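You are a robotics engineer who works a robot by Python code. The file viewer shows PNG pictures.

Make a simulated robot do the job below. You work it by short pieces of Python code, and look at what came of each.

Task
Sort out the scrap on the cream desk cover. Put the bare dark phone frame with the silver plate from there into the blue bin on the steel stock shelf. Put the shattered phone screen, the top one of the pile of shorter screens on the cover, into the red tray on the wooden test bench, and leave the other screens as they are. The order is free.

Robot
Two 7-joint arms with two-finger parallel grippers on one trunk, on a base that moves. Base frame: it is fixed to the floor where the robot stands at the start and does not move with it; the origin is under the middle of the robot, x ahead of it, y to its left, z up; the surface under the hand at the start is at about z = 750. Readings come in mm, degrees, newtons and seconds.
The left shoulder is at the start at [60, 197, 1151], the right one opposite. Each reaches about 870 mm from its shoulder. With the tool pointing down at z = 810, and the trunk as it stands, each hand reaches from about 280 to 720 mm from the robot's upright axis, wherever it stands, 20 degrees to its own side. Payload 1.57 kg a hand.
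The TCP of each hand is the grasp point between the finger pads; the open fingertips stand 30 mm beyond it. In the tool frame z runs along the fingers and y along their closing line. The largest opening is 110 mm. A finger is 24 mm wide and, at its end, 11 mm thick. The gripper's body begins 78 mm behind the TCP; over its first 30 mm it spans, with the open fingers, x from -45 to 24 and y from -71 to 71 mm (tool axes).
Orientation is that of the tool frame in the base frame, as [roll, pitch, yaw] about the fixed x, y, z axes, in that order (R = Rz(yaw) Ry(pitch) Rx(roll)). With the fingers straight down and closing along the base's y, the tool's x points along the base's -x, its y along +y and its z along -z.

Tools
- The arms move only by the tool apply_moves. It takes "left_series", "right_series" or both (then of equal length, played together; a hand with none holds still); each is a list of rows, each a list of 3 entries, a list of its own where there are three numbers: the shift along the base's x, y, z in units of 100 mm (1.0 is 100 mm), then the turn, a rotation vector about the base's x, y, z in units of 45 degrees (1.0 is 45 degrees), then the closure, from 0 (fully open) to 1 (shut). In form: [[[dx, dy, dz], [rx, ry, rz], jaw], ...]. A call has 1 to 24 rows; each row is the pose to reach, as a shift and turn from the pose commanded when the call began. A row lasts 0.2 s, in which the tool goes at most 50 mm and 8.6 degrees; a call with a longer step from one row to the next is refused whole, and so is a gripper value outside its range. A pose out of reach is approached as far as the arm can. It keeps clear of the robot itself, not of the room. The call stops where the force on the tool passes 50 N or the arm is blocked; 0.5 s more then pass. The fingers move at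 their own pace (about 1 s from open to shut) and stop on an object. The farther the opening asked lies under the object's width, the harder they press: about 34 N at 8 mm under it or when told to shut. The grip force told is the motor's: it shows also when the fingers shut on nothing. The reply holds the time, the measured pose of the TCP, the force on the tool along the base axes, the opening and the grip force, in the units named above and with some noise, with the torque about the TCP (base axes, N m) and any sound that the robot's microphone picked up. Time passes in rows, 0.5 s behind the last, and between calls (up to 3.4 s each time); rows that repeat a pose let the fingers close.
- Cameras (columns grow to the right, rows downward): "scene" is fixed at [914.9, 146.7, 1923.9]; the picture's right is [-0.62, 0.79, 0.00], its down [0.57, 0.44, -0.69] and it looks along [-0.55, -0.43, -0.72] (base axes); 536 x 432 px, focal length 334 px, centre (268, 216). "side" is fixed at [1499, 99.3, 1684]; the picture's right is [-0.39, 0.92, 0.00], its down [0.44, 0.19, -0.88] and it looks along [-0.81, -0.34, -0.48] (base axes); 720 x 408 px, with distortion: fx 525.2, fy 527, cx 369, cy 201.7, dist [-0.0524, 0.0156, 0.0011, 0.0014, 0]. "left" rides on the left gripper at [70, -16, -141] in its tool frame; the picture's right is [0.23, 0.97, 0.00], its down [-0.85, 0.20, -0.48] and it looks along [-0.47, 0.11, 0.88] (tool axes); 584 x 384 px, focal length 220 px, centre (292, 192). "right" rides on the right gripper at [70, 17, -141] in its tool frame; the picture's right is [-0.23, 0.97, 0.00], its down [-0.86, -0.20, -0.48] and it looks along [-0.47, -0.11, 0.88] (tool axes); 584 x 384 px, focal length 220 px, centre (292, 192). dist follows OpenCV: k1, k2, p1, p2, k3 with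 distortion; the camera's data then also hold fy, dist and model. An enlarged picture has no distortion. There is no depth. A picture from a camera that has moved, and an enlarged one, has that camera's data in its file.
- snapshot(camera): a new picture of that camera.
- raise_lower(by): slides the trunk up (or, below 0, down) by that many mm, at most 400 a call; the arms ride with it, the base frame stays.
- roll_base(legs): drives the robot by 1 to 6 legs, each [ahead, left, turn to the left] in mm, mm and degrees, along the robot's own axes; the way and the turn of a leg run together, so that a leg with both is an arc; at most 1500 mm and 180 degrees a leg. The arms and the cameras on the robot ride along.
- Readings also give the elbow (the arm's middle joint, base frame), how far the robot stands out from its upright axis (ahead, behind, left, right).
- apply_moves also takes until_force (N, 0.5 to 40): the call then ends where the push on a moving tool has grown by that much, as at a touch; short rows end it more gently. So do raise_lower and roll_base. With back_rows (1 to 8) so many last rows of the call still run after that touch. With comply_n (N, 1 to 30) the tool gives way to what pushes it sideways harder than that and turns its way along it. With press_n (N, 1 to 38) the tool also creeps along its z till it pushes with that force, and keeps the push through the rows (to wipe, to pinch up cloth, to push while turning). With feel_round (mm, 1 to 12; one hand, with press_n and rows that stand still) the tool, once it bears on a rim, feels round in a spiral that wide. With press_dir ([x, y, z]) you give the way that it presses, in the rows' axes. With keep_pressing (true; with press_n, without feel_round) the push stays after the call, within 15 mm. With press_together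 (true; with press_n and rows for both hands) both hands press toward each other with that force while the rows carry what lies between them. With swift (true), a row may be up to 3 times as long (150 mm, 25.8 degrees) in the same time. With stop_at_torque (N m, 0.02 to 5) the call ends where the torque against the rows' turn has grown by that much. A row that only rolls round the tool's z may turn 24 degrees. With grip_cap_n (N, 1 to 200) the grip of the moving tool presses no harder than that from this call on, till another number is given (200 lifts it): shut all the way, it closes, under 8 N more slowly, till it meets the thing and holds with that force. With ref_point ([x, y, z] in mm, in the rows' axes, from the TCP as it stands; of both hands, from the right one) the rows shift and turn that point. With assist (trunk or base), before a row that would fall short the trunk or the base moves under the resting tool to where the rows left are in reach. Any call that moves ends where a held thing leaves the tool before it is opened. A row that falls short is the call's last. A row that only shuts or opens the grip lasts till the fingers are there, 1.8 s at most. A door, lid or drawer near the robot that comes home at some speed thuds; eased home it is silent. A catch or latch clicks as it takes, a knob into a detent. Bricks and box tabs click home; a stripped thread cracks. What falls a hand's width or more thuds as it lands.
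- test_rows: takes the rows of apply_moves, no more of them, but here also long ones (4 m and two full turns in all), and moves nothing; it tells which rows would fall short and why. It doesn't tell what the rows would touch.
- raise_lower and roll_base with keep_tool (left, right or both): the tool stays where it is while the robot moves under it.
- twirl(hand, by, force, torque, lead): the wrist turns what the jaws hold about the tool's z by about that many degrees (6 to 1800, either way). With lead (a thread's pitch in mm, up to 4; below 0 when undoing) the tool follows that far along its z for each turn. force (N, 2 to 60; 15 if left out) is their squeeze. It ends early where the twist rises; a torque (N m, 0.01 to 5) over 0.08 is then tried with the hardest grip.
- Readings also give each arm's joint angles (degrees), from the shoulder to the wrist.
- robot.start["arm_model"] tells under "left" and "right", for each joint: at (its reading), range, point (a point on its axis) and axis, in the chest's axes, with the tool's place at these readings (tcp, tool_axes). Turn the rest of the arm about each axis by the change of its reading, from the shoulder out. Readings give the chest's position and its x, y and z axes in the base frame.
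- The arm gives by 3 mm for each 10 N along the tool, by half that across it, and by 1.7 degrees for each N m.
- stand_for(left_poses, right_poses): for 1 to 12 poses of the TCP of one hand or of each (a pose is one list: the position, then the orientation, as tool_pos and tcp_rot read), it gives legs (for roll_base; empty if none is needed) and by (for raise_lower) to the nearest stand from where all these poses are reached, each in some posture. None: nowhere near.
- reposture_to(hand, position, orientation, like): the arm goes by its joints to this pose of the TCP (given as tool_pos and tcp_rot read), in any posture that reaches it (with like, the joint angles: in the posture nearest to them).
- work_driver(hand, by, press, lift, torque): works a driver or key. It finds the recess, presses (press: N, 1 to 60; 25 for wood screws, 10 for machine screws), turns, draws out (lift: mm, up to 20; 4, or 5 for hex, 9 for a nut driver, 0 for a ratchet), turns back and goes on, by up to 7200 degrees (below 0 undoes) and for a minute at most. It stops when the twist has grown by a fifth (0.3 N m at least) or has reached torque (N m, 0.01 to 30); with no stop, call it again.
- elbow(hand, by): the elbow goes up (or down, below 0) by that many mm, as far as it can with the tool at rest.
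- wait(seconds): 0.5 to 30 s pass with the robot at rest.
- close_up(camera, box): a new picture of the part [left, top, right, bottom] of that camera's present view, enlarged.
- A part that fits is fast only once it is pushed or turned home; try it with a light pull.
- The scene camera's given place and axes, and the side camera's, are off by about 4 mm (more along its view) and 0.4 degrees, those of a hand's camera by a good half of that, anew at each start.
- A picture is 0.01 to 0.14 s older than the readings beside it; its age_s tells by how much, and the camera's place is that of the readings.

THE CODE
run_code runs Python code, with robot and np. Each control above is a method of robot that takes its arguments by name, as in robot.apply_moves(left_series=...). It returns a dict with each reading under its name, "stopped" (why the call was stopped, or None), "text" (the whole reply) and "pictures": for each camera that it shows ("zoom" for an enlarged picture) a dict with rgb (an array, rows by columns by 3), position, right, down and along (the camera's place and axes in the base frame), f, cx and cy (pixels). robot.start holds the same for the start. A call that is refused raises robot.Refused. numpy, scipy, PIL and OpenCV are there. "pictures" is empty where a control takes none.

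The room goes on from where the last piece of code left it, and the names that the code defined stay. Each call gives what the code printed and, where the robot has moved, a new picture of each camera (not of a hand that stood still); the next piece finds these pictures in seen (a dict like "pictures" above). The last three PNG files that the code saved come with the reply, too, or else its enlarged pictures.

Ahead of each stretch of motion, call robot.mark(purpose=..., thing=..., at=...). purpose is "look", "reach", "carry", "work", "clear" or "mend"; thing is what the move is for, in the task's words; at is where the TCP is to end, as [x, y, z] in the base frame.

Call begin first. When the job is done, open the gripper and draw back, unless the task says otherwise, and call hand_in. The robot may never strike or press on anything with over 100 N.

Request:
begin()

```text
The code runs in /workdir/runs/start0.
time_s: 0.0
left_tool_pos: [481.8, -14.2, 1102.3]
left_tcp_rot: [179.8, -0.1, -179.9]
left_ft_force: [0.3, 0.6, 0.0]
left_wrist_torque: [0.03, 0.01, 0.0]
left_finger_gap: 110.1
left_grip_force: 0.2
left_joint angles: [-26.6, 25.2, 0.0, 84.1, 0.0, 70.6, 26.6]
left_elbow: [204.4, 124.5, 1416.2]
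right_tool_pos: [364.1, -418.3, 1170.8]
right_tcp_rot: [179.9, 0.0, -180.0]
right_ft_force: [0.5, -0.2, 0.5]
right_wrist_torque: [-0.02, -0.01, 0.03]
right_finger_gap: 109.7
right_grip_force: 0.0
right_joint angles: [24.4, 5.6, -12.5, 98.5, 1.3, 76.0, -37.2]
right_elbow: [115.3, -231.9, 1459.0]
trunk travel left (down, up): [-646.0, 344.0]
robot x, y, heading: [-3.9, 2.8, 0.1]
stands out: [530.0, 324.0, 300.0, 490.0]
chest position: [2.4, -2.9, 1149.7]
chest axes: [[1.0, 0.0, -0.0018], [0.0, 1.0, 0.0014], [0.0018, -0.0014, 1.0]]
at 0 s; pictures: scene, right, left, side
```

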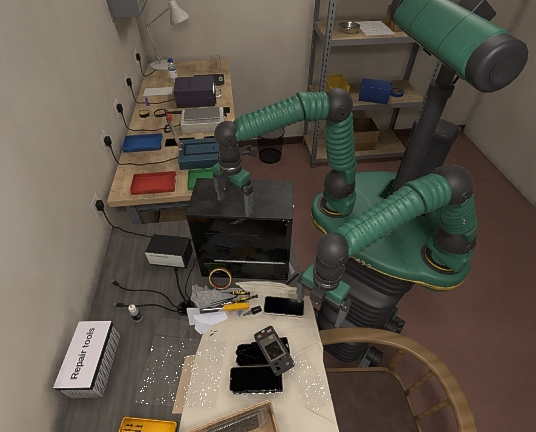

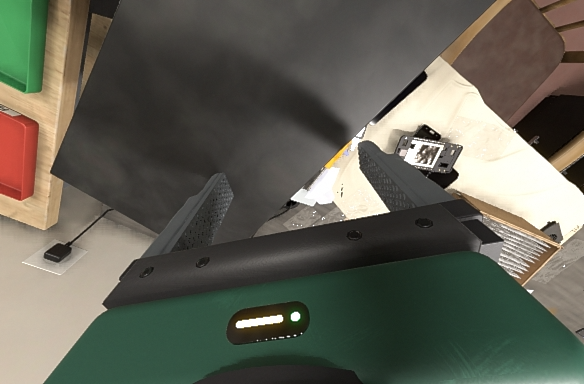

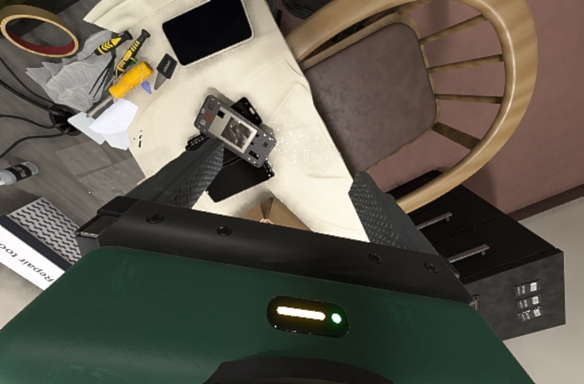

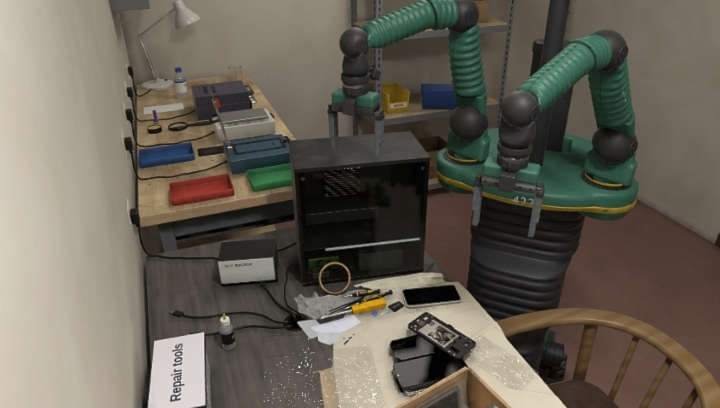

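```python
from PIL import Image
import cv2
print(robot.start.keys())
def save(p,name,scale=1):
    im=Image.fromarray(np.asarray(p['rgb']).astype('uint8'))
    if scale!=1: im=im.resize((int(im.width*scale),int(im.height*scale)),Image.LANCZOS)
    im.save(name)
def cam(p):
    return {k:(np.round(v,4) if k!='rgb' and not isinstance(v,str) else (v.shape if k=='rgb' else v)) for k,v in p.items()}
for k,p in robot.start['pictures'].items(): print(k,cam(p))
print(robot.start['arm_model'])
z1=robot.close_up(camera='scene',box=[210,300,330,410])['pictures']['zoom'];save(z1,'z1.png')
z2=robot.close_up(camera='side',box=[375,280,505,400])['pictures']['zoom'];save(z2,'z2.png')
z3=robot.close_up(camera='left',box=[170,80,300,210])['pictures']['zoom'];save(z3,'z3.png')
for z in (z1,z2,z3): print(cam(z))
```

```text
dict_keys(['stopped', 'text', 'time_s', 'left_tool_pos', 'left_tcp_rot', 'left_ft_force', 'left_wrist_torque', 'left_finger_gap', 'left_grip_force', 'left_joint angles', 'left_elbow', 'right_tool_pos', 'right_tcp_rot', 'right_ft_force', 'right_wrist_torque', 'right_finger_gap', 'right_grip_force', 'right_joint angles', 'right_elbow', 'trunk travel left (down, up)', 'robot x, y, heading', 'stands out', 'chest position', 'chest axes', 'pictures', 'arm_model'])
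scene {'position': array([ 914.9,  146.7, 1923.9]), 'right': array([-0.6164,  0.7875,  0.    ]), 'down': array([ 0.5681,  0.4446, -0.6925]), 'along': array([-0.5453, -0.4268, -0.7214]), 'f': np.float64(333.9), 'cx': np.float64(268.0), 'cy': np.float64(216.0), 'age_s': np.float64(0.021), 'rgb': (432, 536, 3)}
right {'position': array([ 294.4, -400.6, 1312.5]), 'right': array([2.268e-01, 9.739e-01, 5.000e-04]), 'down': array([ 0.8556, -0.1996,  0.4777]), 'along': array([ 0.4654, -0.1079, -0.8786]), 'f': np.float64(220.3), 'cx': np.float64(292.0), 'cy': np.float64(192.0), 'age_s': np.float64(0.04), 'rgb': (384, 584, 3)}
left {'position': array([ 410.4,  -29.2, 1243.3]), 'right': array([-0.2281,  0.9737,  0.0011]), 'down': array([0.8554, 0.1999, 0.4778]), 'along': array([ 0.4651,  0.1099, -0.8785]), 'f': np.float64(220.3), 'cx': np.float64(292.0), 'cy': np.float64(192.0), 'age_s': np.float64(0.038), 'rgb': (384, 584, 3)}
side {'position': array([1499. ,   99.3, 1684. ]), 'right': array([-0.3913,  0.9203,  0.    ]), 'down': array([ 0.4448,  0.1891, -0.8754]), 'along': array([-0.8056, -0.3425, -0.4833]), 'f': np.float64(525.2), 'cx': np.float64(369.0), 'cy': np.float64(201.7), 'fy': np.float64(527.0), 'dist': array([-0.0524,  0.0156,  0.0011,  0.0014,  0.    ]), 'model': 'radial', 'age_s': np.float64(0.031), 'rgb': (408, 720, 3)}
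{'left': {'at': [-26.56, 25.24, 0.0, 84.13, 0.0, 70.58, 26.56], 'range': [[-129.0, 129.0], [-18.0, 155.0], [-147.0, 147.0], [2.0, 147.0], [-164.0, 164.0], [-115.0, 115.0], [-172.0, 172.0]], 'point': [[58.1, 198.6, -99.2], [57.9, 198.8, 0.8], [93.3, 181.1, 85.2], [204.6, 125.5, 267.0], [298.7, 78.5, 267.9], [476.3, -10.3, 198.5], [476.5, -10.4, 128.5]], 'axis': [[-0.0018, 0.0014, 1.0], [0.4472, 0.8944, -0.0004], [-0.3798, 0.1895, -0.9055], [0.4471, 0.8945, -0.0004], [-0.8444, 0.4222, 0.3296], [0.4471, 0.8945, -0.0004], [-0.0026, 0.0017, 1.0]], 'slides': [False, False, False, False, False, False, False], 'tcp': [477.0, -10.7, -44.5], 'tool_axes': [[-1.0, 0.0, -0.0026], [0.0001, 1.0, -0.0017], [0.0026, -0.0017, -1.0]]}, 'right': {'at': [24.42, 5.63, -12.48, 98.46, 1.29, 76.0, -37.15], 'range': [[-129.0, 129.0], [-18.0, 155.0], [-147.0, 147.0], [2.0, 147.0], [-164.0, 164.0], [-115.0, 115.0], [-172.0, 172.0]], 'point': [[58.1, -195.7, -98.7], [57.9, -195.6, 1.3], [66.1, -199.3, 94.1], [113.3, -229.0, 307.2], [197.2, -291.6, 318.0], [360.0, -414.9, 267.8], [360.2, -415.0, 197.8]], 'axis': [[0.0018, -0.0014, -1.0], [0.4134, 0.9106, -0.0005], [0.0875, -0.0392, 0.9954], [0.5995, 0.8001, -0.0212], [0.7741, -0.5863, -0.2389], [0.604, 0.797, 0.0007], [0.0029, -0.0013, -1.0]], 'slides': [False, False, False, False, False, False, False], 'tcp': [360.7, -415.2, 24.8], 'tool_axes': [[-1.0, 0.0, -0.0029], [0.0, 1.0, -0.0013], [0.0029, -0.0013, -1.0]]}}
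{'position': array([ 914.9,  146.7, 1923.9]), 'right': array([-0.6164,  0.7875,  0.    ]), 'down': array([ 0.5681,  0.4446, -0.6925]), 'along': array([-0.5453, -0.4268, -0.7214]), 'f': np.float64(1311.3), 'cx': np.float64(260.1), 'cy': np.float64(-329.9), 'age_s': np.float64(0.021), 'rgb': (432, 536, 3)}
{'position': array([1499. ,   99.3, 1684. ]), 'right': array([-0.3913,  0.9203,  0.    ]), 'down': array([ 0.4448,  0.1891, -0.8754]), 'along': array([-0.8056, -0.3425, -0.4833]), 'f': np.float64(1782.6), 'cx': np.float64(117.4), 'cy': np.float64(-265.1), 'age_s': np.float64(0.031), 'rgb': (411, 720, 3)}
{'position': array([ 410.4,  -29.2, 1243.3]), 'right': array([-0.2281,  0.9737,  0.0011]), 'down': array([0.8554, 0.1999, 0.4778]), 'along': array([ 0.4651,  0.1099, -0.8785]), 'f': np.float64(650.7), 'cx': np.float64(460.4), 'cy': np.float64(330.8), 'age_s': np.float64(0.038), 'rgb': (384, 584, 3)}
at 0 s; pictures: z1.png, z2.png, z3.png
```

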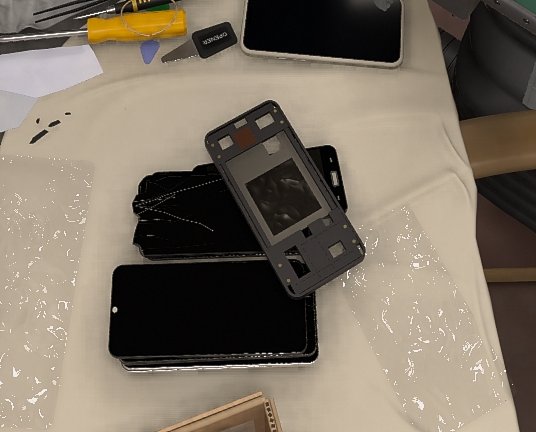

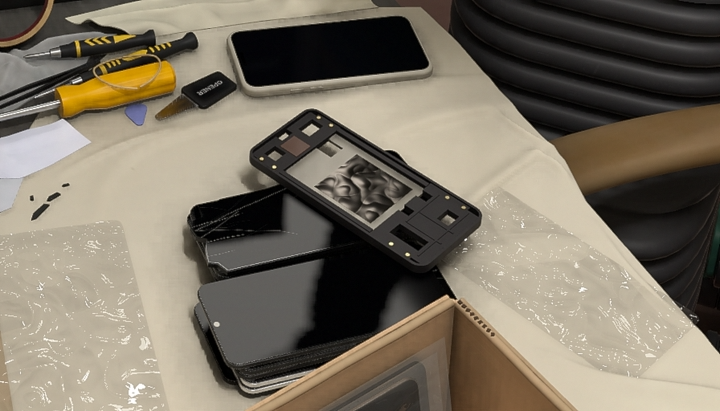

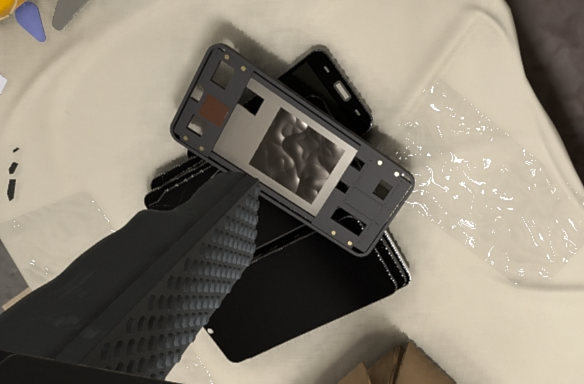

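```python
A=robot.close_up(camera='scene',box=[222,318,310,398])['pictures']['zoom'];save(A,'z1.png',2)
B=robot.close_up(camera='side',box=[375,305,495,400])['pictures']['zoom'];save(B,'z2.png',2)
C=robot.close_up(camera='right',box=[385,115,482,195])['pictures']['zoom'];save(C,'z3.png',2)
for z in (A,B,C): print(cam(z))
```

```text
{'position': array([ 914.9,  146.7, 1923.9]), 'right': array([-0.6164,  0.7875,  0.    ]), 'down': array([ 0.5681,  0.4446, -0.6925]), 'along': array([-0.5453, -0.4268, -0.7214]), 'f': np.float64(1803.1), 'cx': np.float64(278.8), 'cy': np.float64(-550.8), 'age_s': np.float64(0.021), 'rgb': (432, 536, 3)}
{'position': array([1499. ,   99.3, 1684. ]), 'right': array([-0.3913,  0.9203,  0.    ]), 'down': array([ 0.4448,  0.1891, -0.8754]), 'along': array([-0.8056, -0.3425, -0.4833]), 'f': np.float64(2248.5), 'cx': np.float64(75.6), 'cy': np.float64(-441.5), 'age_s': np.float64(0.031), 'rgb': (411, 720, 3)}
{'position': array([ 294.4, -400.6, 1312.5]), 'right': array([2.268e-01, 9.739e-01, 5.000e-04]), 'down': array([ 0.8556, -0.1996,  0.4777]), 'along': array([ 0.4654, -0.1079, -0.8786]), 'f': np.float64(1057.3), 'cx': np.float64(-387.2), 'cy': np.float64(369.6), 'age_s': np.float64(0.04), 'rgb': (384, 584, 3)}
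at 0 s; pictures: z1.png, z2.png, z3.png
```

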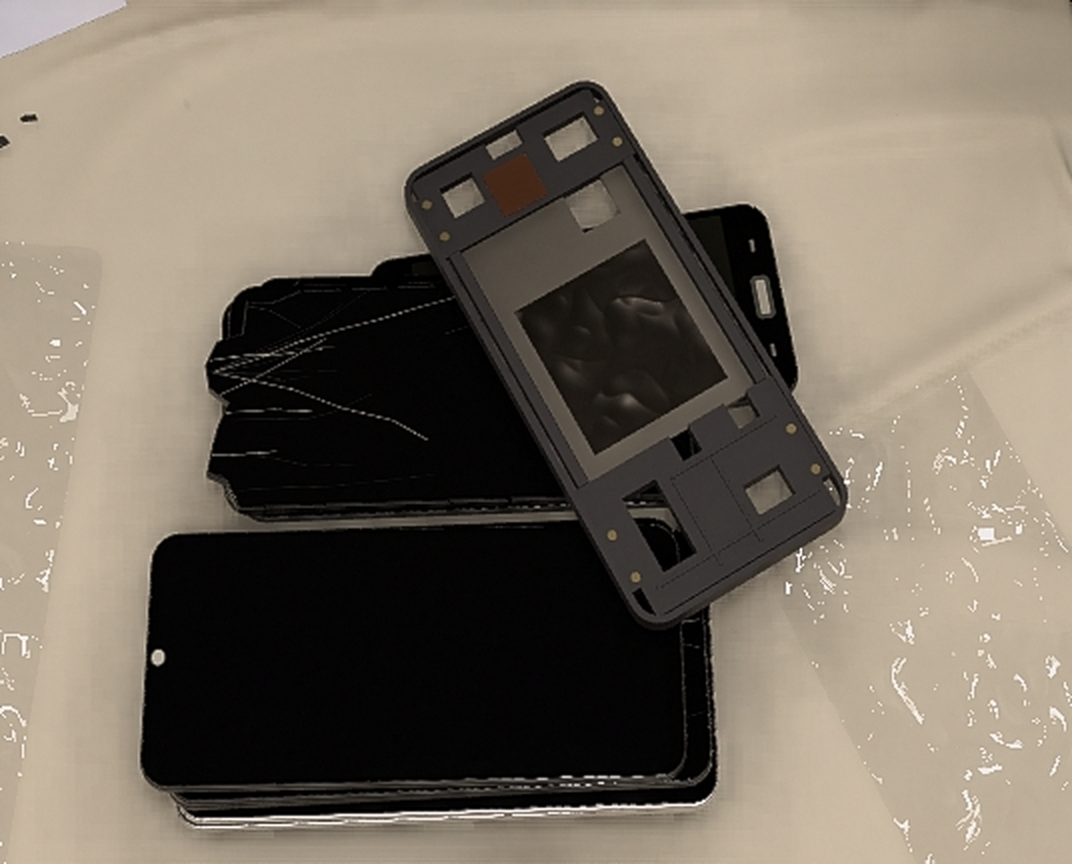

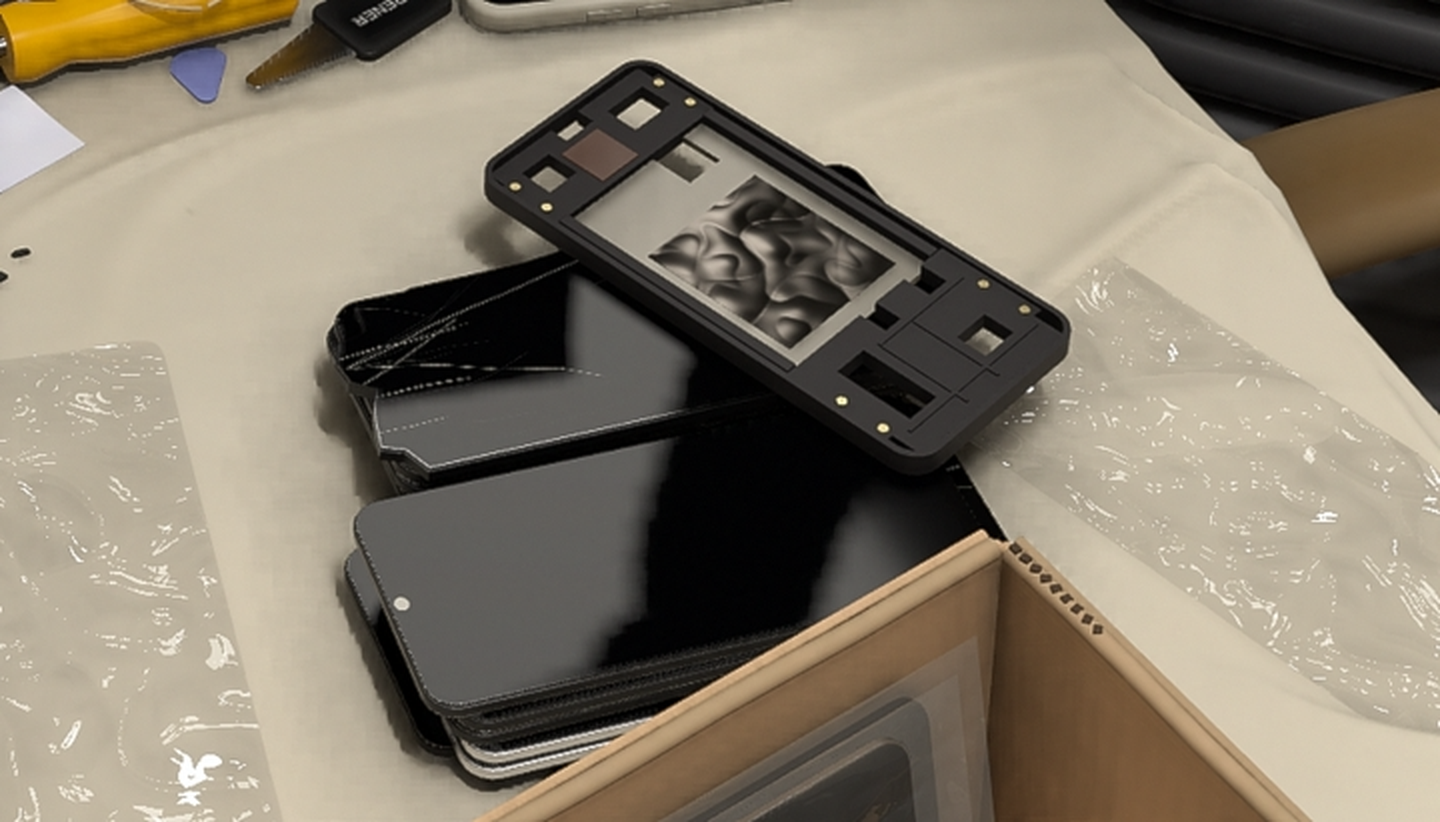

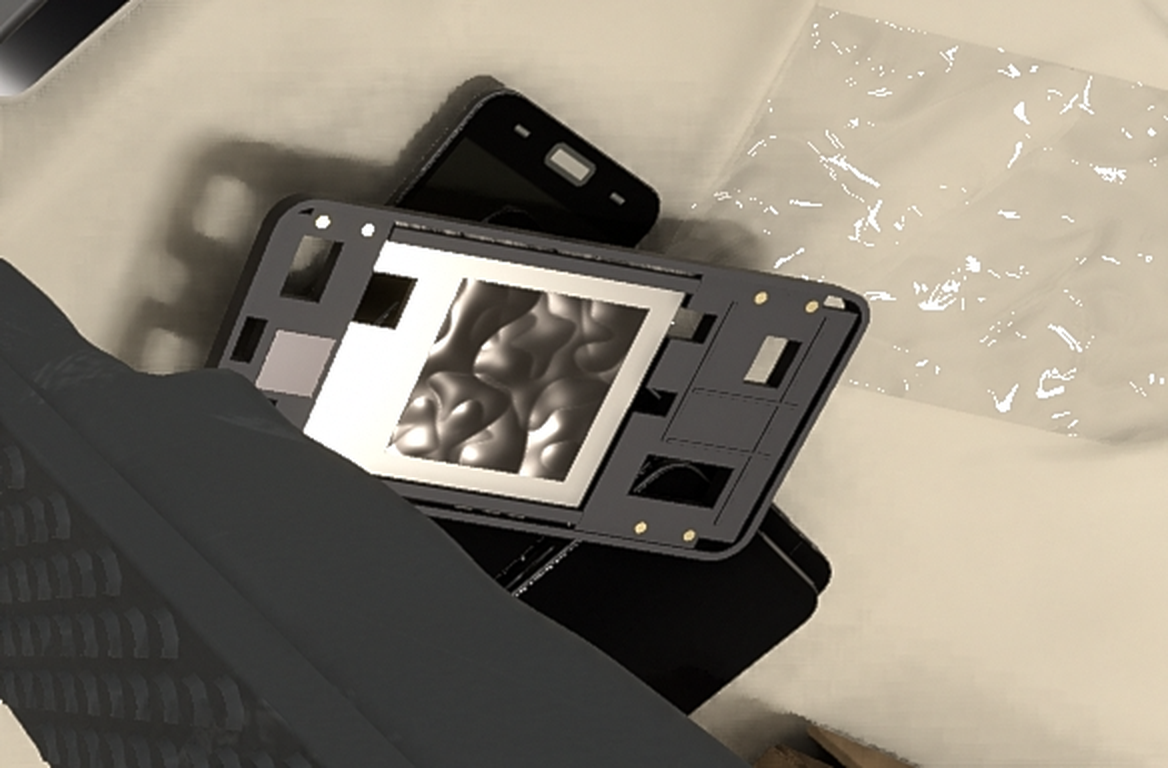

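```python
D=robot.close_up(camera='left',box=[175,88,300,180])['pictures']['zoom'];save(D,'z1.png',2)
print(cam(D))
def ray(p,u,v):
    f=p['f'];fy=p.get('fy',f)
    x=(u-p['cx'])/f;y=(v-p['cy'])/fy
    if 'dist' in p and p['dist'] is not None:
        K=np.array([[f,0,p['cx']],[0,fy,p['cy']],[0,0,1.]])
        x,y=cv2.undistortPoints(np.array([[[u,v]]],float),K,np.array(p['dist'],float))[0,0]
    d=np.array(p['right'])*x+np.array(p['down'])*y+np.array(p['along'])
    return np.array(p['position'],float),d/np.linalg.norm(d)
def tri(obs):
    M=np.zeros((3,3));b=np.zeros(3);R=[]
    for p,u,v in obs:
        o,d=ray(p,u,v);P=np.eye(3)-np.outer(d,d);M+=P;b+=P@o;R.append((o,P))
    X=np.linalg.solve(M,b)
    return X,[round(float(np.linalg.norm(P@(X-o))),1) for o,P in R]
def onz(p,u,v,z):
    o,d=ray(p,u,v);return o+d*(z-o[2])/d[2]
def proj(p,X):
    d=np.array(X,float)-np.array(p['position']);x=d@np.array(p['right']);y=d@np.array(p['down']);z=d@np.array(p['along'])
    x=x/z;y=y/z
    if 'dist' in p and p['dist'] is not None:
        k1,k2,p1,p2,k3=p['dist'];r2=x*x+y*y;s=1+k1*r2+k2*r2*r2+k3*r2**3
        x,y=x*s+2*p1*x*y+p2*(r2+2*x*x),y*s+p1*(r2+2*y*y)+2*p2*x*y
    return np.array([p['cx']+p['f']*x,p['cy']+p.get('fy',p['f'])*y]).T
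E=robot.close_up(camera='scene',box=[310,50,430,150])['pictures']['zoom'];save(E,'z2.png',2)
F=robot.close_up(camera='side',box=[370,60,510,150])['pictures']['zoom'];save(F,'z3.png',2)
```

```text
{'position': array([ 410.4,  -29.2, 1243.3]), 'right': array([-0.2281,  0.9737,  0.0011]), 'down': array([0.8554, 0.1999, 0.4778]), 'along': array([ 0.4651,  0.1099, -0.8785]), 'f': np.float64(919.4), 'cx': np.float64(519.5), 'cy': np.float64(434.1), 'age_s': np.float64(0.038), 'rgb': (384, 584, 3)}
at 0 s; pictures: z1.png, z2.png, z3.png
```

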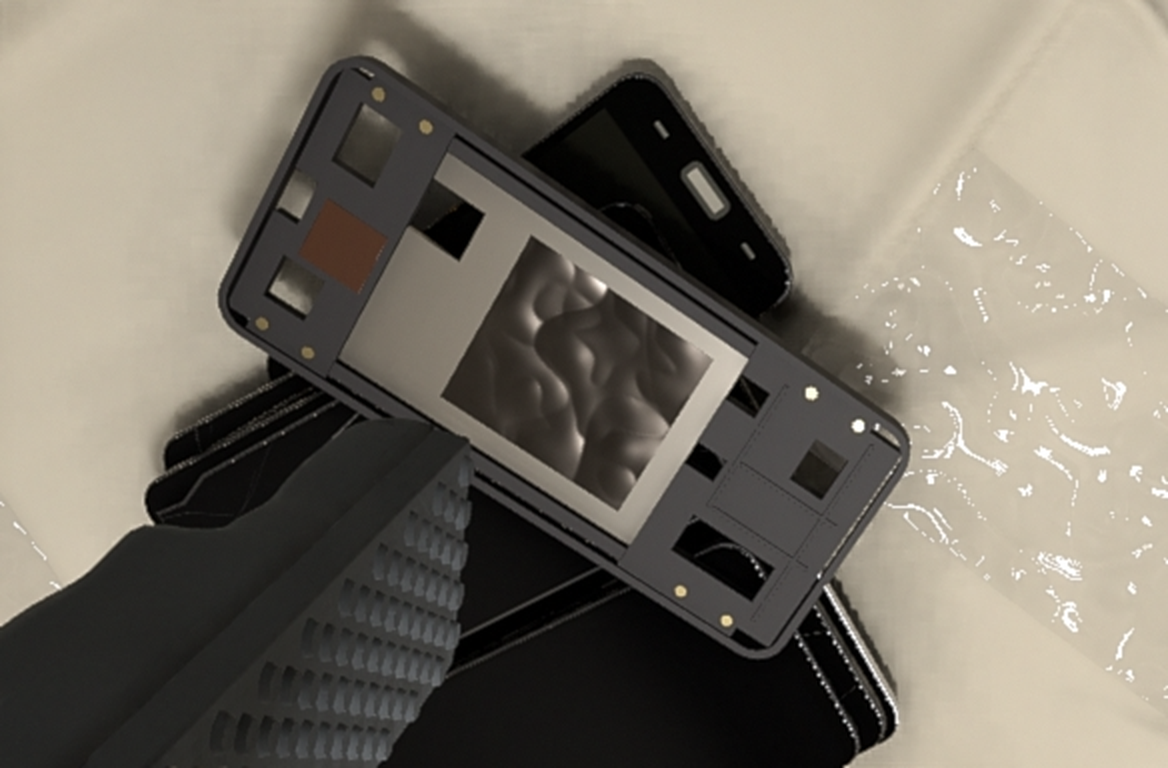

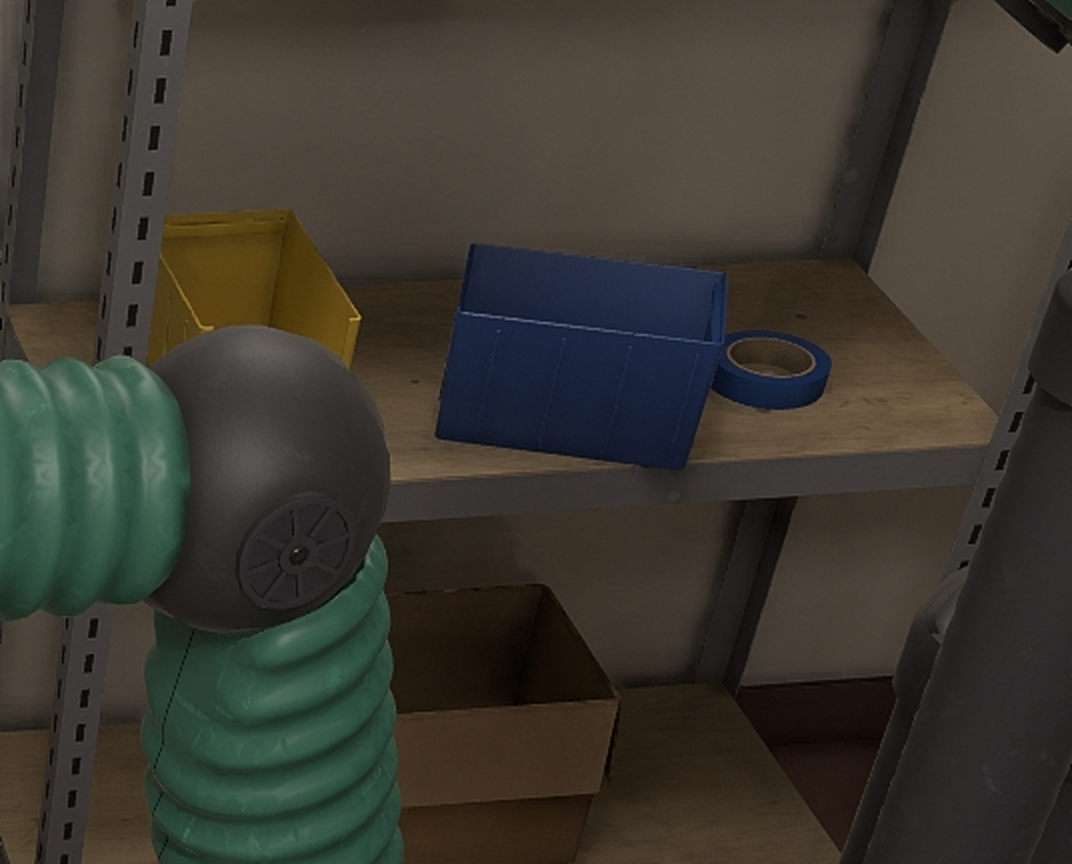

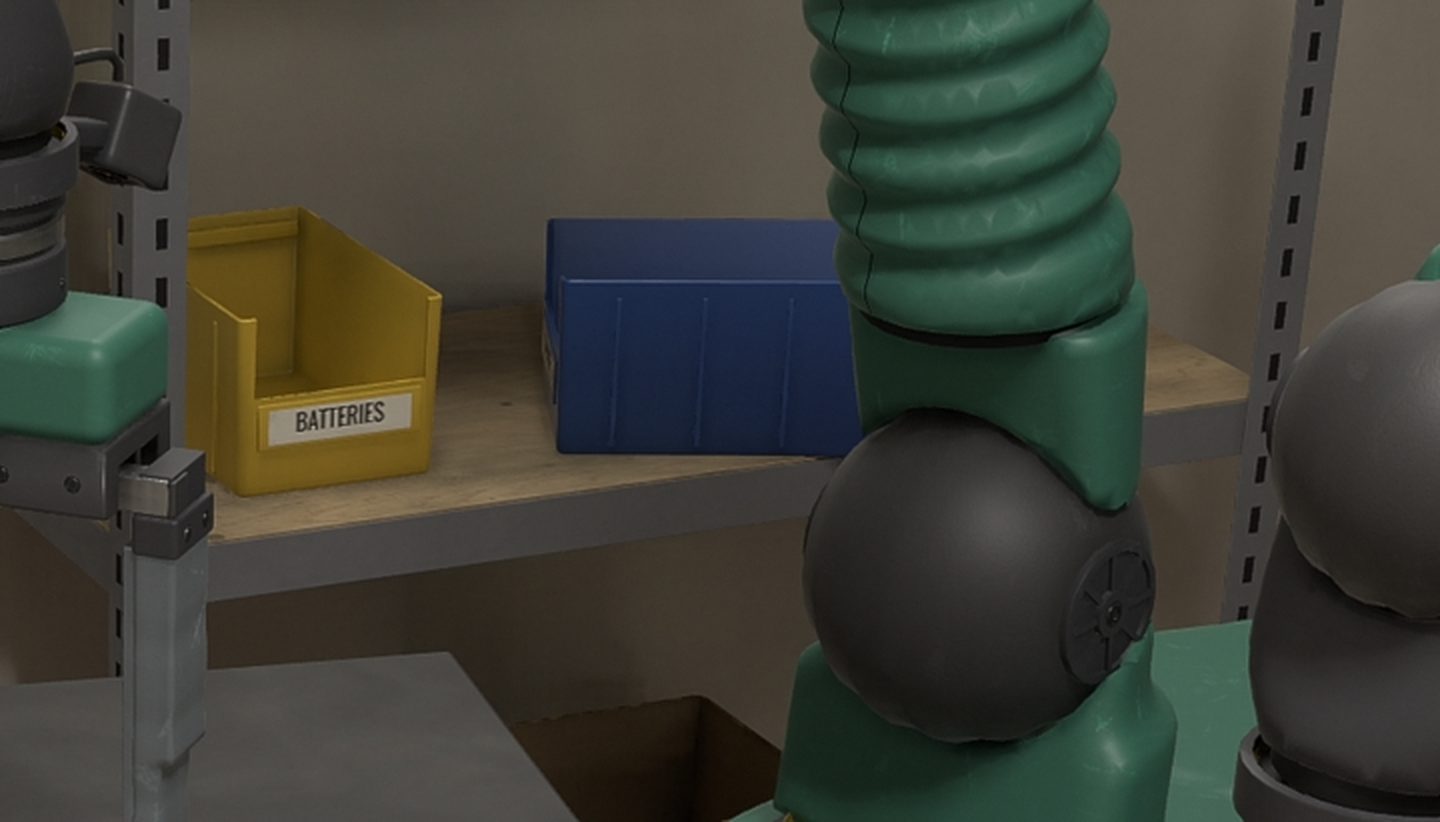

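```python
np.set_printoptions(precision=1,suppress=True,linewidth=160)
def h(p,u,v): return (p,u/2,v/2)
S={
's1':[h(A,598,111),h(B,658,82),h(C,322,221),h(D,378,94)],
's2':[h(A,617,142),h(B,690,101),h(C,367,229),h(D,426,127)],
's3':[h(A,427,204),h(B,515,187),h(D,262,324)],
's4':[h(A,445,236),h(B,546,207),h(D,308,353)],
's5':[h(A,791,428),h(B,983,284),h(C,761,298),h(D,811,393)],
's6':[h(A,815,469),h(B,1025,309),h(C,811,306),h(D,858,426)],
's7':[h(A,612,535),h(B,842,401),h(C,641,527),h(D,680,591)],
's8':[h(A,635,577),h(B,883,428),h(C,689,535),h(D,726,621)],
'home':[h(A,764,297),h(C,568,163),h(D,705,190)],
}
P={}
for k,o in S.items():
    P[k],r=tri(o);print(k,P[k],r)
    print('    pairs', tri(o[:2])[0], tri(o[-2:])[0], tri([o[1],o[-1]])[0])
print('dot',tri([h(A,158,657),h(B,402,604)]))
print('crack end',tri([h(A,427,439),h(B,600,375)]))
print('crack corner',tri([h(A,238,508),h(B,430,468)]))
print('bin', tri([h(E,461,312),h(F,563,279)]), tri([h(E,472,245),h(F,550,219)]), tri([h(E,437,437),h(F,559,452)]))
print('yellow', tri([h(E,289,210),h(F,299,208)]),tri([h(E,360,317),h(F,440,296)]),tri([h(E,414,381),h(F,507,404)]))
G=robot.close_up(camera='scene',box=[100,120,230,230])['pictures']['zoom'];save(G,'z1.png',2)
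H=robot.close_up(camera='side',box=[130,125,310,250])['pictures']['zoom'];save(H,'z2.png',2)
I=robot.close_up(camera='right',box=[0,60,200,260])['pictures']['zoom'];save(I,'z3.png',2)
```

```text
s1 [ 489.2 -167.4  789.5] [5.7, 3.6, 1.6, 1.9]
    pairs [ 482.3 -171.3  780.2] [ 489.9 -165.9  788.9] [ 489.6 -166.2  785.9]
s2 [ 493.7 -156.2  789.5] [5.5, 3.5, 1.5, 1.9]
    pairs [ 487.1 -159.9  780.5] [ 494.6 -154.8  788.6] [ 494.2 -154.9  786.1]
s3 [ 547.  -192.8  786.7] [5.4, 3.0, 2.6]
    pairs [ 541.7 -196.1  779.7] [ 548.7 -190.7  785.5] [ 548.7 -190.7  785.5]
s4 [ 551.5 -181.6  786.8] [5.2, 2.8, 2.6]
    pairs [ 546.4 -184.8  779.9] [ 553.2 -179.7  785.6] [ 553.2 -179.7  785.6]
s5 [534.  -58.6 789.3] [5.2, 4.0, 1.8, 1.1]
    pairs [526.9 -61.1 779. ] [534.8 -57.8 789.5] [534.7 -57.1 785.6]
s6 [539.4 -45.7 789.2] [5.0, 3.9, 1.6, 0.9]
    pairs [532.8 -47.7 779.7] [540.2 -45.  789.2] [540.1 -44.1 785.8]
s7 [592.9 -82.9 788.8] [4.9, 3.7, 1.8, 1.1]
    pairs [587.2 -85.5 779.6] [593.2 -82.1 789.5] [593.7 -81.7 785.4]
s8 [598.3 -70.1 788.8] [4.8, 3.7, 1.7, 1.1]
    pairs [592.7 -72.5 779.7] [598.8 -69.3 789.2] [599.2 -68.7 785.5]
home [496.1 -95.3 769.8] [2.1, 1.5, 3.0]
    pairs [495.9 -97.3 771.5] [498.1 -93.4 764.1] [498.1 -93.4 764.1]
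dot (array([ 698.1, -172.7,  775. ]), [2.9, 2.9])
crack end (array([ 598.2, -150.6,  773.8]), [2.6, 2.6])
crack corner (array([ 650.8, -182.3,  775.6]), [3.1, 3.1])
bin (array([-1588.2,  -855.7,   713.1]), [11.4, 11.4]) (array([-1711. ,  -906.7,   717.7]), [13.2, 13.2]) (array([-1593.5,  -854.9,   587.9]), [12.5, 12.5])
yellow (array([-1674.5, -1084. ,   716. ]), [13.5, 13.5]) (array([-1518.3,  -921.9,   713.9]), [12.6, 12.6]) (array([-1677.3,  -922.7,   589.6]), [14.1, 14.1])
at 0 s; pictures: z1.png, z2.png, z3.png
```

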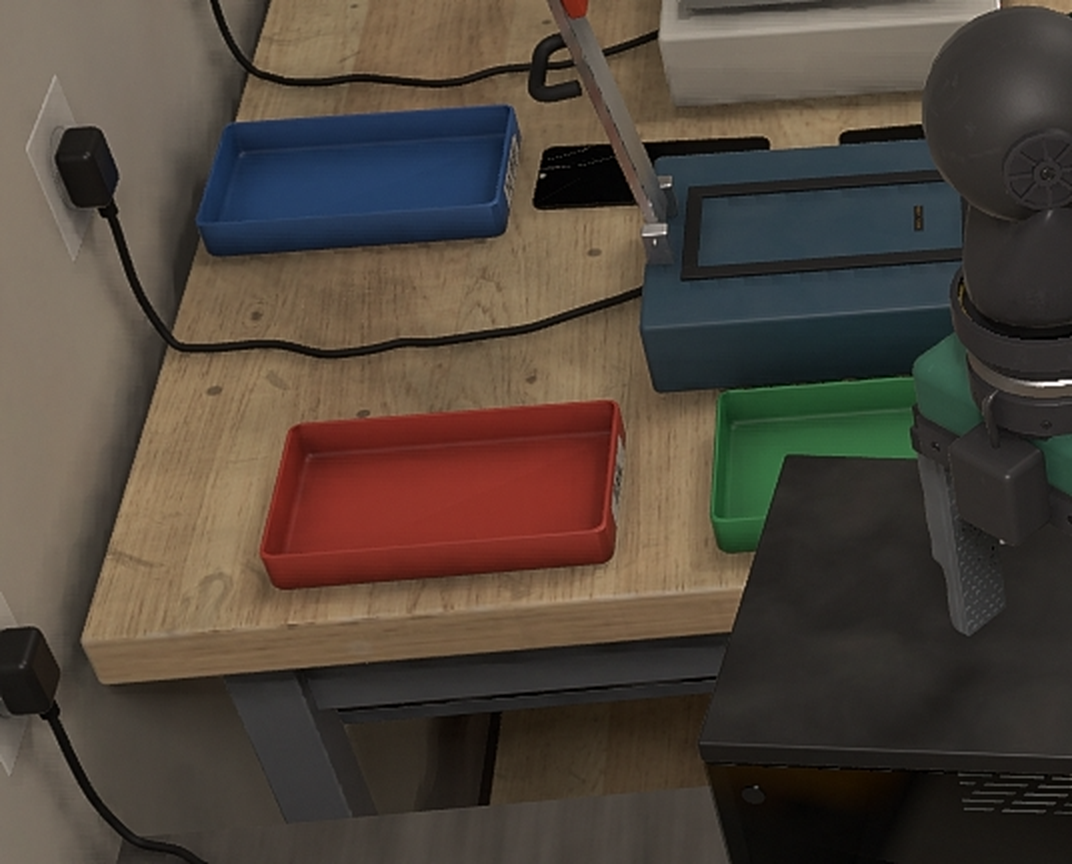

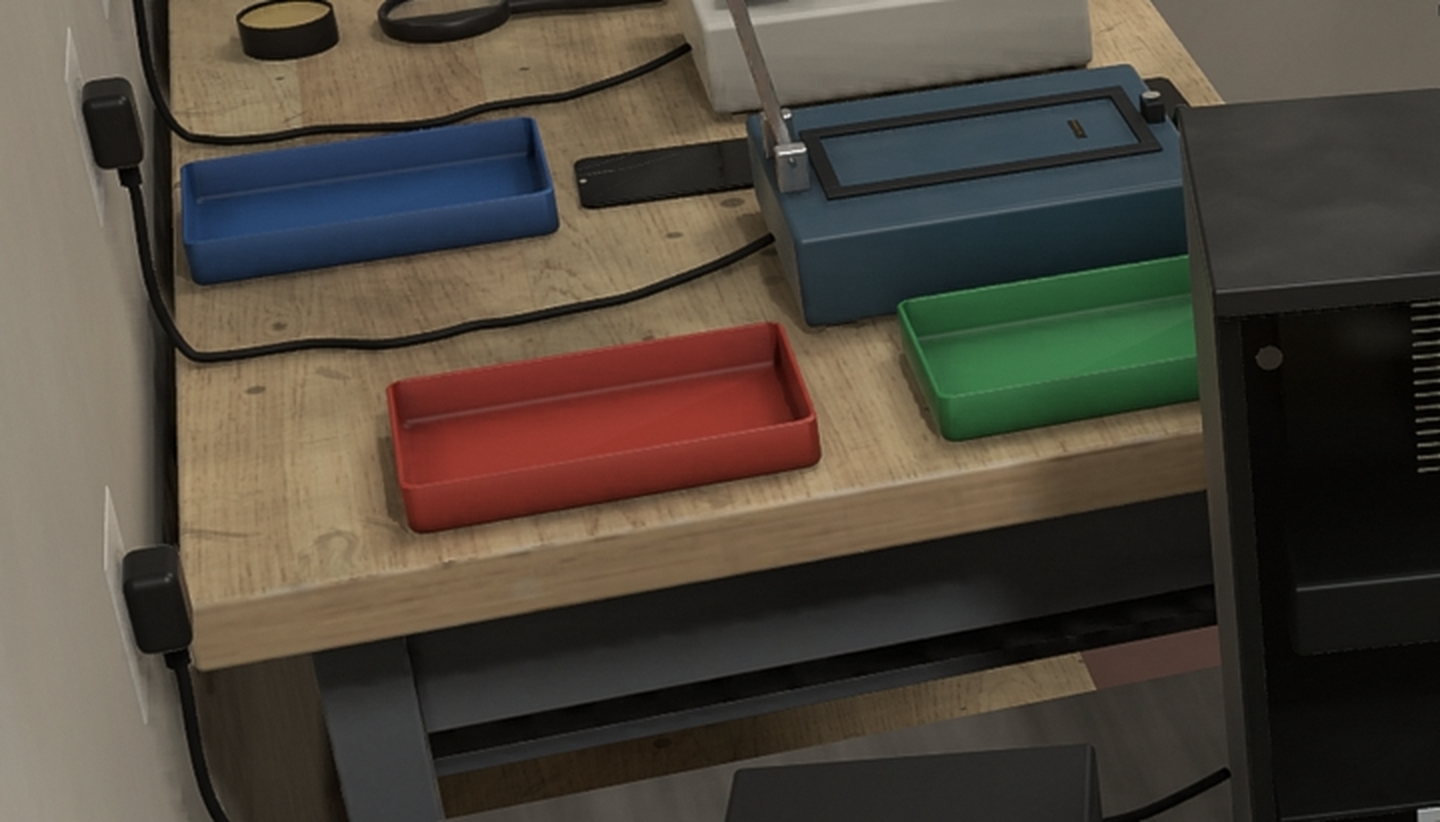

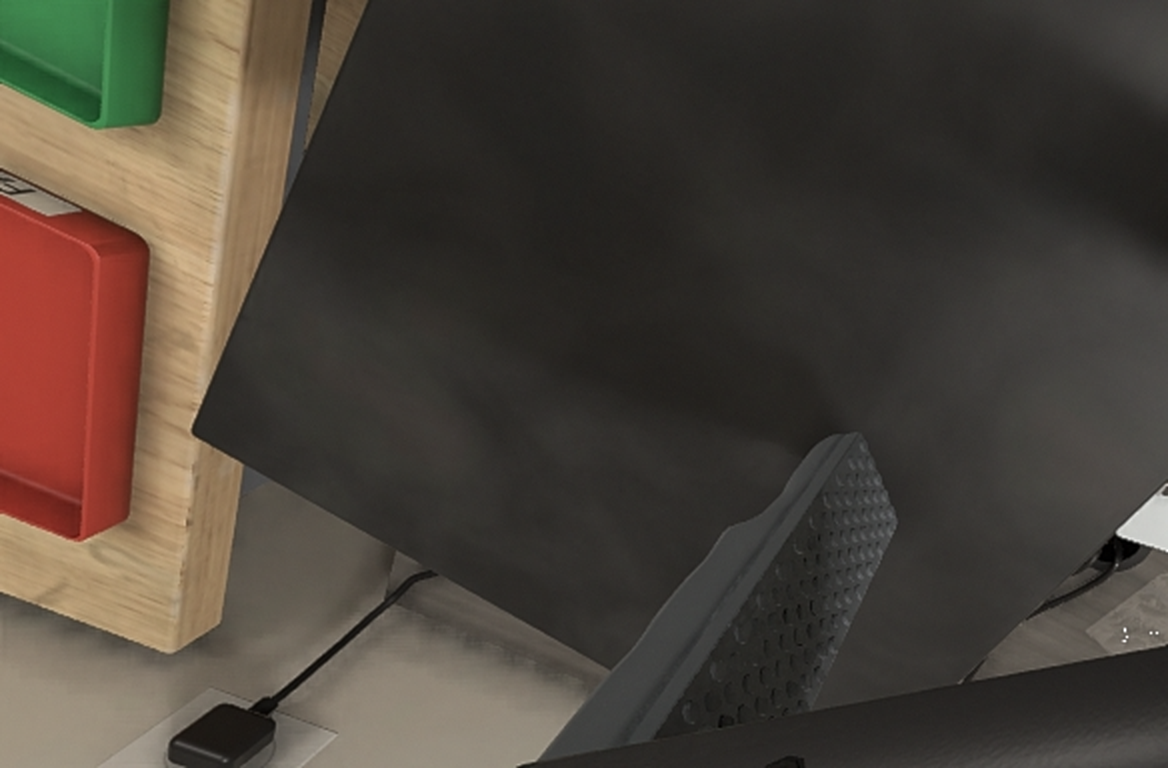

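```python
from scipy.optimize import least_squares
from scipy.spatial.transform import Rotation as Rot
SP=robot.start['pictures']
for p,n in ((A,'scene'),(E,'scene'),(G,'scene'),(z1,'scene'),(SP['scene'],'scene'),(B,'side'),(F,'side'),(H,'side'),(z2,'side'),(SP['side'],'side'),(C,'right'),(I,'right'),(SP['right'],'right'),(D,'left'),(z3,'left'),(SP['left'],'left')): p['cam']=n
OBS=dict(S)
OBS.update({
'dot':[h(A,158,657),h(B,402,604)],
'crackend':[h(A,427,439),h(B,600,375)],
'bin1':[h(E,461,312),h(F,563,279)],'bin2':[h(E,472,245),h(F,550,219)],'bin3':[h(E,437,437),h(F,559,452)],
'y1':[h(E,289,210),h(F,299,208)],'y2':[h(E,360,317),h(F,440,296)],'knot':[h(E,414,381),h(F,507,404)],
'k1':[h(G,214,390),h(H,255,389)],'k2':[h(G,257,316),h(H,279,326)],'k3':[h(G,594,252),h(H,674,235)],
'benchc':[h(G,83,640),h(H,195,605)],
'pcA':[h(G,700,745),h(H,1215,292)],'pcB':[h(G,786,455),h(H,1180,108),h(I,193,431)],
'pcscrew':[h(G,753,794),h(H,1269,357)],
'trayNL':[h(G,265,556),h(H,406,487),h(I,80,538)],
'trayNR':[h(G,606,530),h(H,814,417),h(I,95,250)],
})
CAL={n:np.zeros(6) for n in ('scene','side','left','right')}
def corr(p,c=None):
    c=CAL[p['cam']] if c is None else c
    R=np.array([p['right'],p['down'],p['along']],float).T
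    R2=R@Rot.from_rotvec(np.radians(c[3:])).as_matrix()
    q=dict(p);q['position']=np.array(p['position'],float)+R@c[:3];q['right'],q['down'],q['along']=R2.T
    return q
def ctri(obs): return tri([(corr(p),u,v) for p,u,v in obs])
def bundle(OBS,fixed={},verbose=True):
    names=list(CAL);keys=[k for k in OBS if k not in fixed]
    x0=np.concatenate([np.zeros(24)]+[tri(OBS[k])[0] for k in keys])
    sig={'scene':[3,3,6,.3,.3,.3],'side':[3,3,6,.3,.3,.3],'left':[1.6,1.6,3,.17,.17,.17],'right':[1.6,1.6,3,.17,.17,.17]}
    def res(x):
        c={n:x[6*i:6*i+6] for i,n in enumerate(names)};r=[c[n]/sig[n] for n in names];cache={}
        pts={k:x[24+3*i:27+3*i] for i,k in enumerate(keys)};pts.update(fixed)
        for k in OBS:
            for p,u,v in OBS[k]:
                if id(p) not in cache: cache[id(p)]=corr(p,c[p['cam']])
                r.append((proj(cache[id(p)],pts[k])-[u,v])/1.0)
        return np.concatenate(r)
    s=least_squares(res,x0,loss='soft_l1',f_scale=2,x_scale='jac')
    for i,n in enumerate(names): CAL[n]=s.x[6*i:6*i+6];print(n,np.round(CAL[n],2).tolist())
    out={}
    for i,k in enumerate(keys):
        out[k]=s.x[24+3*i:27+3*i]
        if verbose: print(k,out[k],ctri(OBS[k])[1])
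    return out
del OBS['benchc']
P=bundle(OBS)
save(SP['scene'],'z1.png',2.5);save(SP['side'],'z2.png',2);save(SP['left'],'z3.png',2.5)
```

```text
scene [0.5, 1.28, 3.42, -0.41, 0.15, 0.27]
side [1.12, 1.3, 2.3, 0.0, -0.04, 0.05]
left [0.53, 1.05, -1.07, -0.09, 0.03, 0.01]
right [-1.33, -0.16, -0.58, 0.06, -0.03, -0.02]
s1 [ 490.8 -166.   785.7] [0.2, 0.1, 0.2, 0.1]
s2 [ 495.4 -154.7  785.7] [0.2, 0.2, 0.1, 0.1]
s3 [ 549.9 -190.5  785.7] [0.2, 0.2, 0.1]
s4 [ 554.5 -179.3  785.8] [0.1, 0.1, 0.2]
s5 [536.1 -56.8 785.8] [0.1, 0.1, 0.1, 0.1]
s6 [541.5 -43.8 785.7] [0.1, 0.3, 0.2, 0.1]
s7 [595.2 -81.3 785.8] [0.1, 0.2, 0.0, 0.2]
s8 [600.6 -68.4 785.9] [0.1, 0.2, 0.1, 0.1]
home [499.  -92.6 760.5] [0.3, 0.1, 0.2]
dot [ 704.4 -168.1  780.7] [0.1, 0.1]
crackend [ 605.8 -145.8  779.9] [0.5, 0.5]
bin1 [-1531.3  -828.5   723.2] [1.1, 1.1]
bin2 [-1652.8  -878.3   726.7] [0.1, 0.1]
bin3 [-1535.6  -827.2   600.6] [0.2, 0.2]
y1 [-1624.8 -1055.1   722.1] [0.1, 0.1]
y2 [-1468.6  -895.3   721.7] [0.1, 0.1]
knot [-1620.3  -893.9   600.8] [1.0, 1.0]
k1 [  310.9 -1237.9   861.6] [0.2, 0.2]
k2 [  245.8 -1282.4   860.9] [0.0, 0.0]
k3 [   61.7 -1160.3   860.5] [0.4, 0.4]
pcA [ 476.7 -538.  1119.2] [0.2, 0.2]
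pcB [ 322.8 -645.  1119.7] [0.5, 0.2, 0.4]
pcscrew [ 467.2 -522.3 1090.3] [0.2, 0.2]
trayNL [  400.7 -1051.5   887. ] [0.2, 0.1, 0.1]
trayNR [ 264.1 -911.4  888.2] [1.2, 0.7, 0.5]
at 0 s; pictures: z1.png, z2.png, z3.png
```

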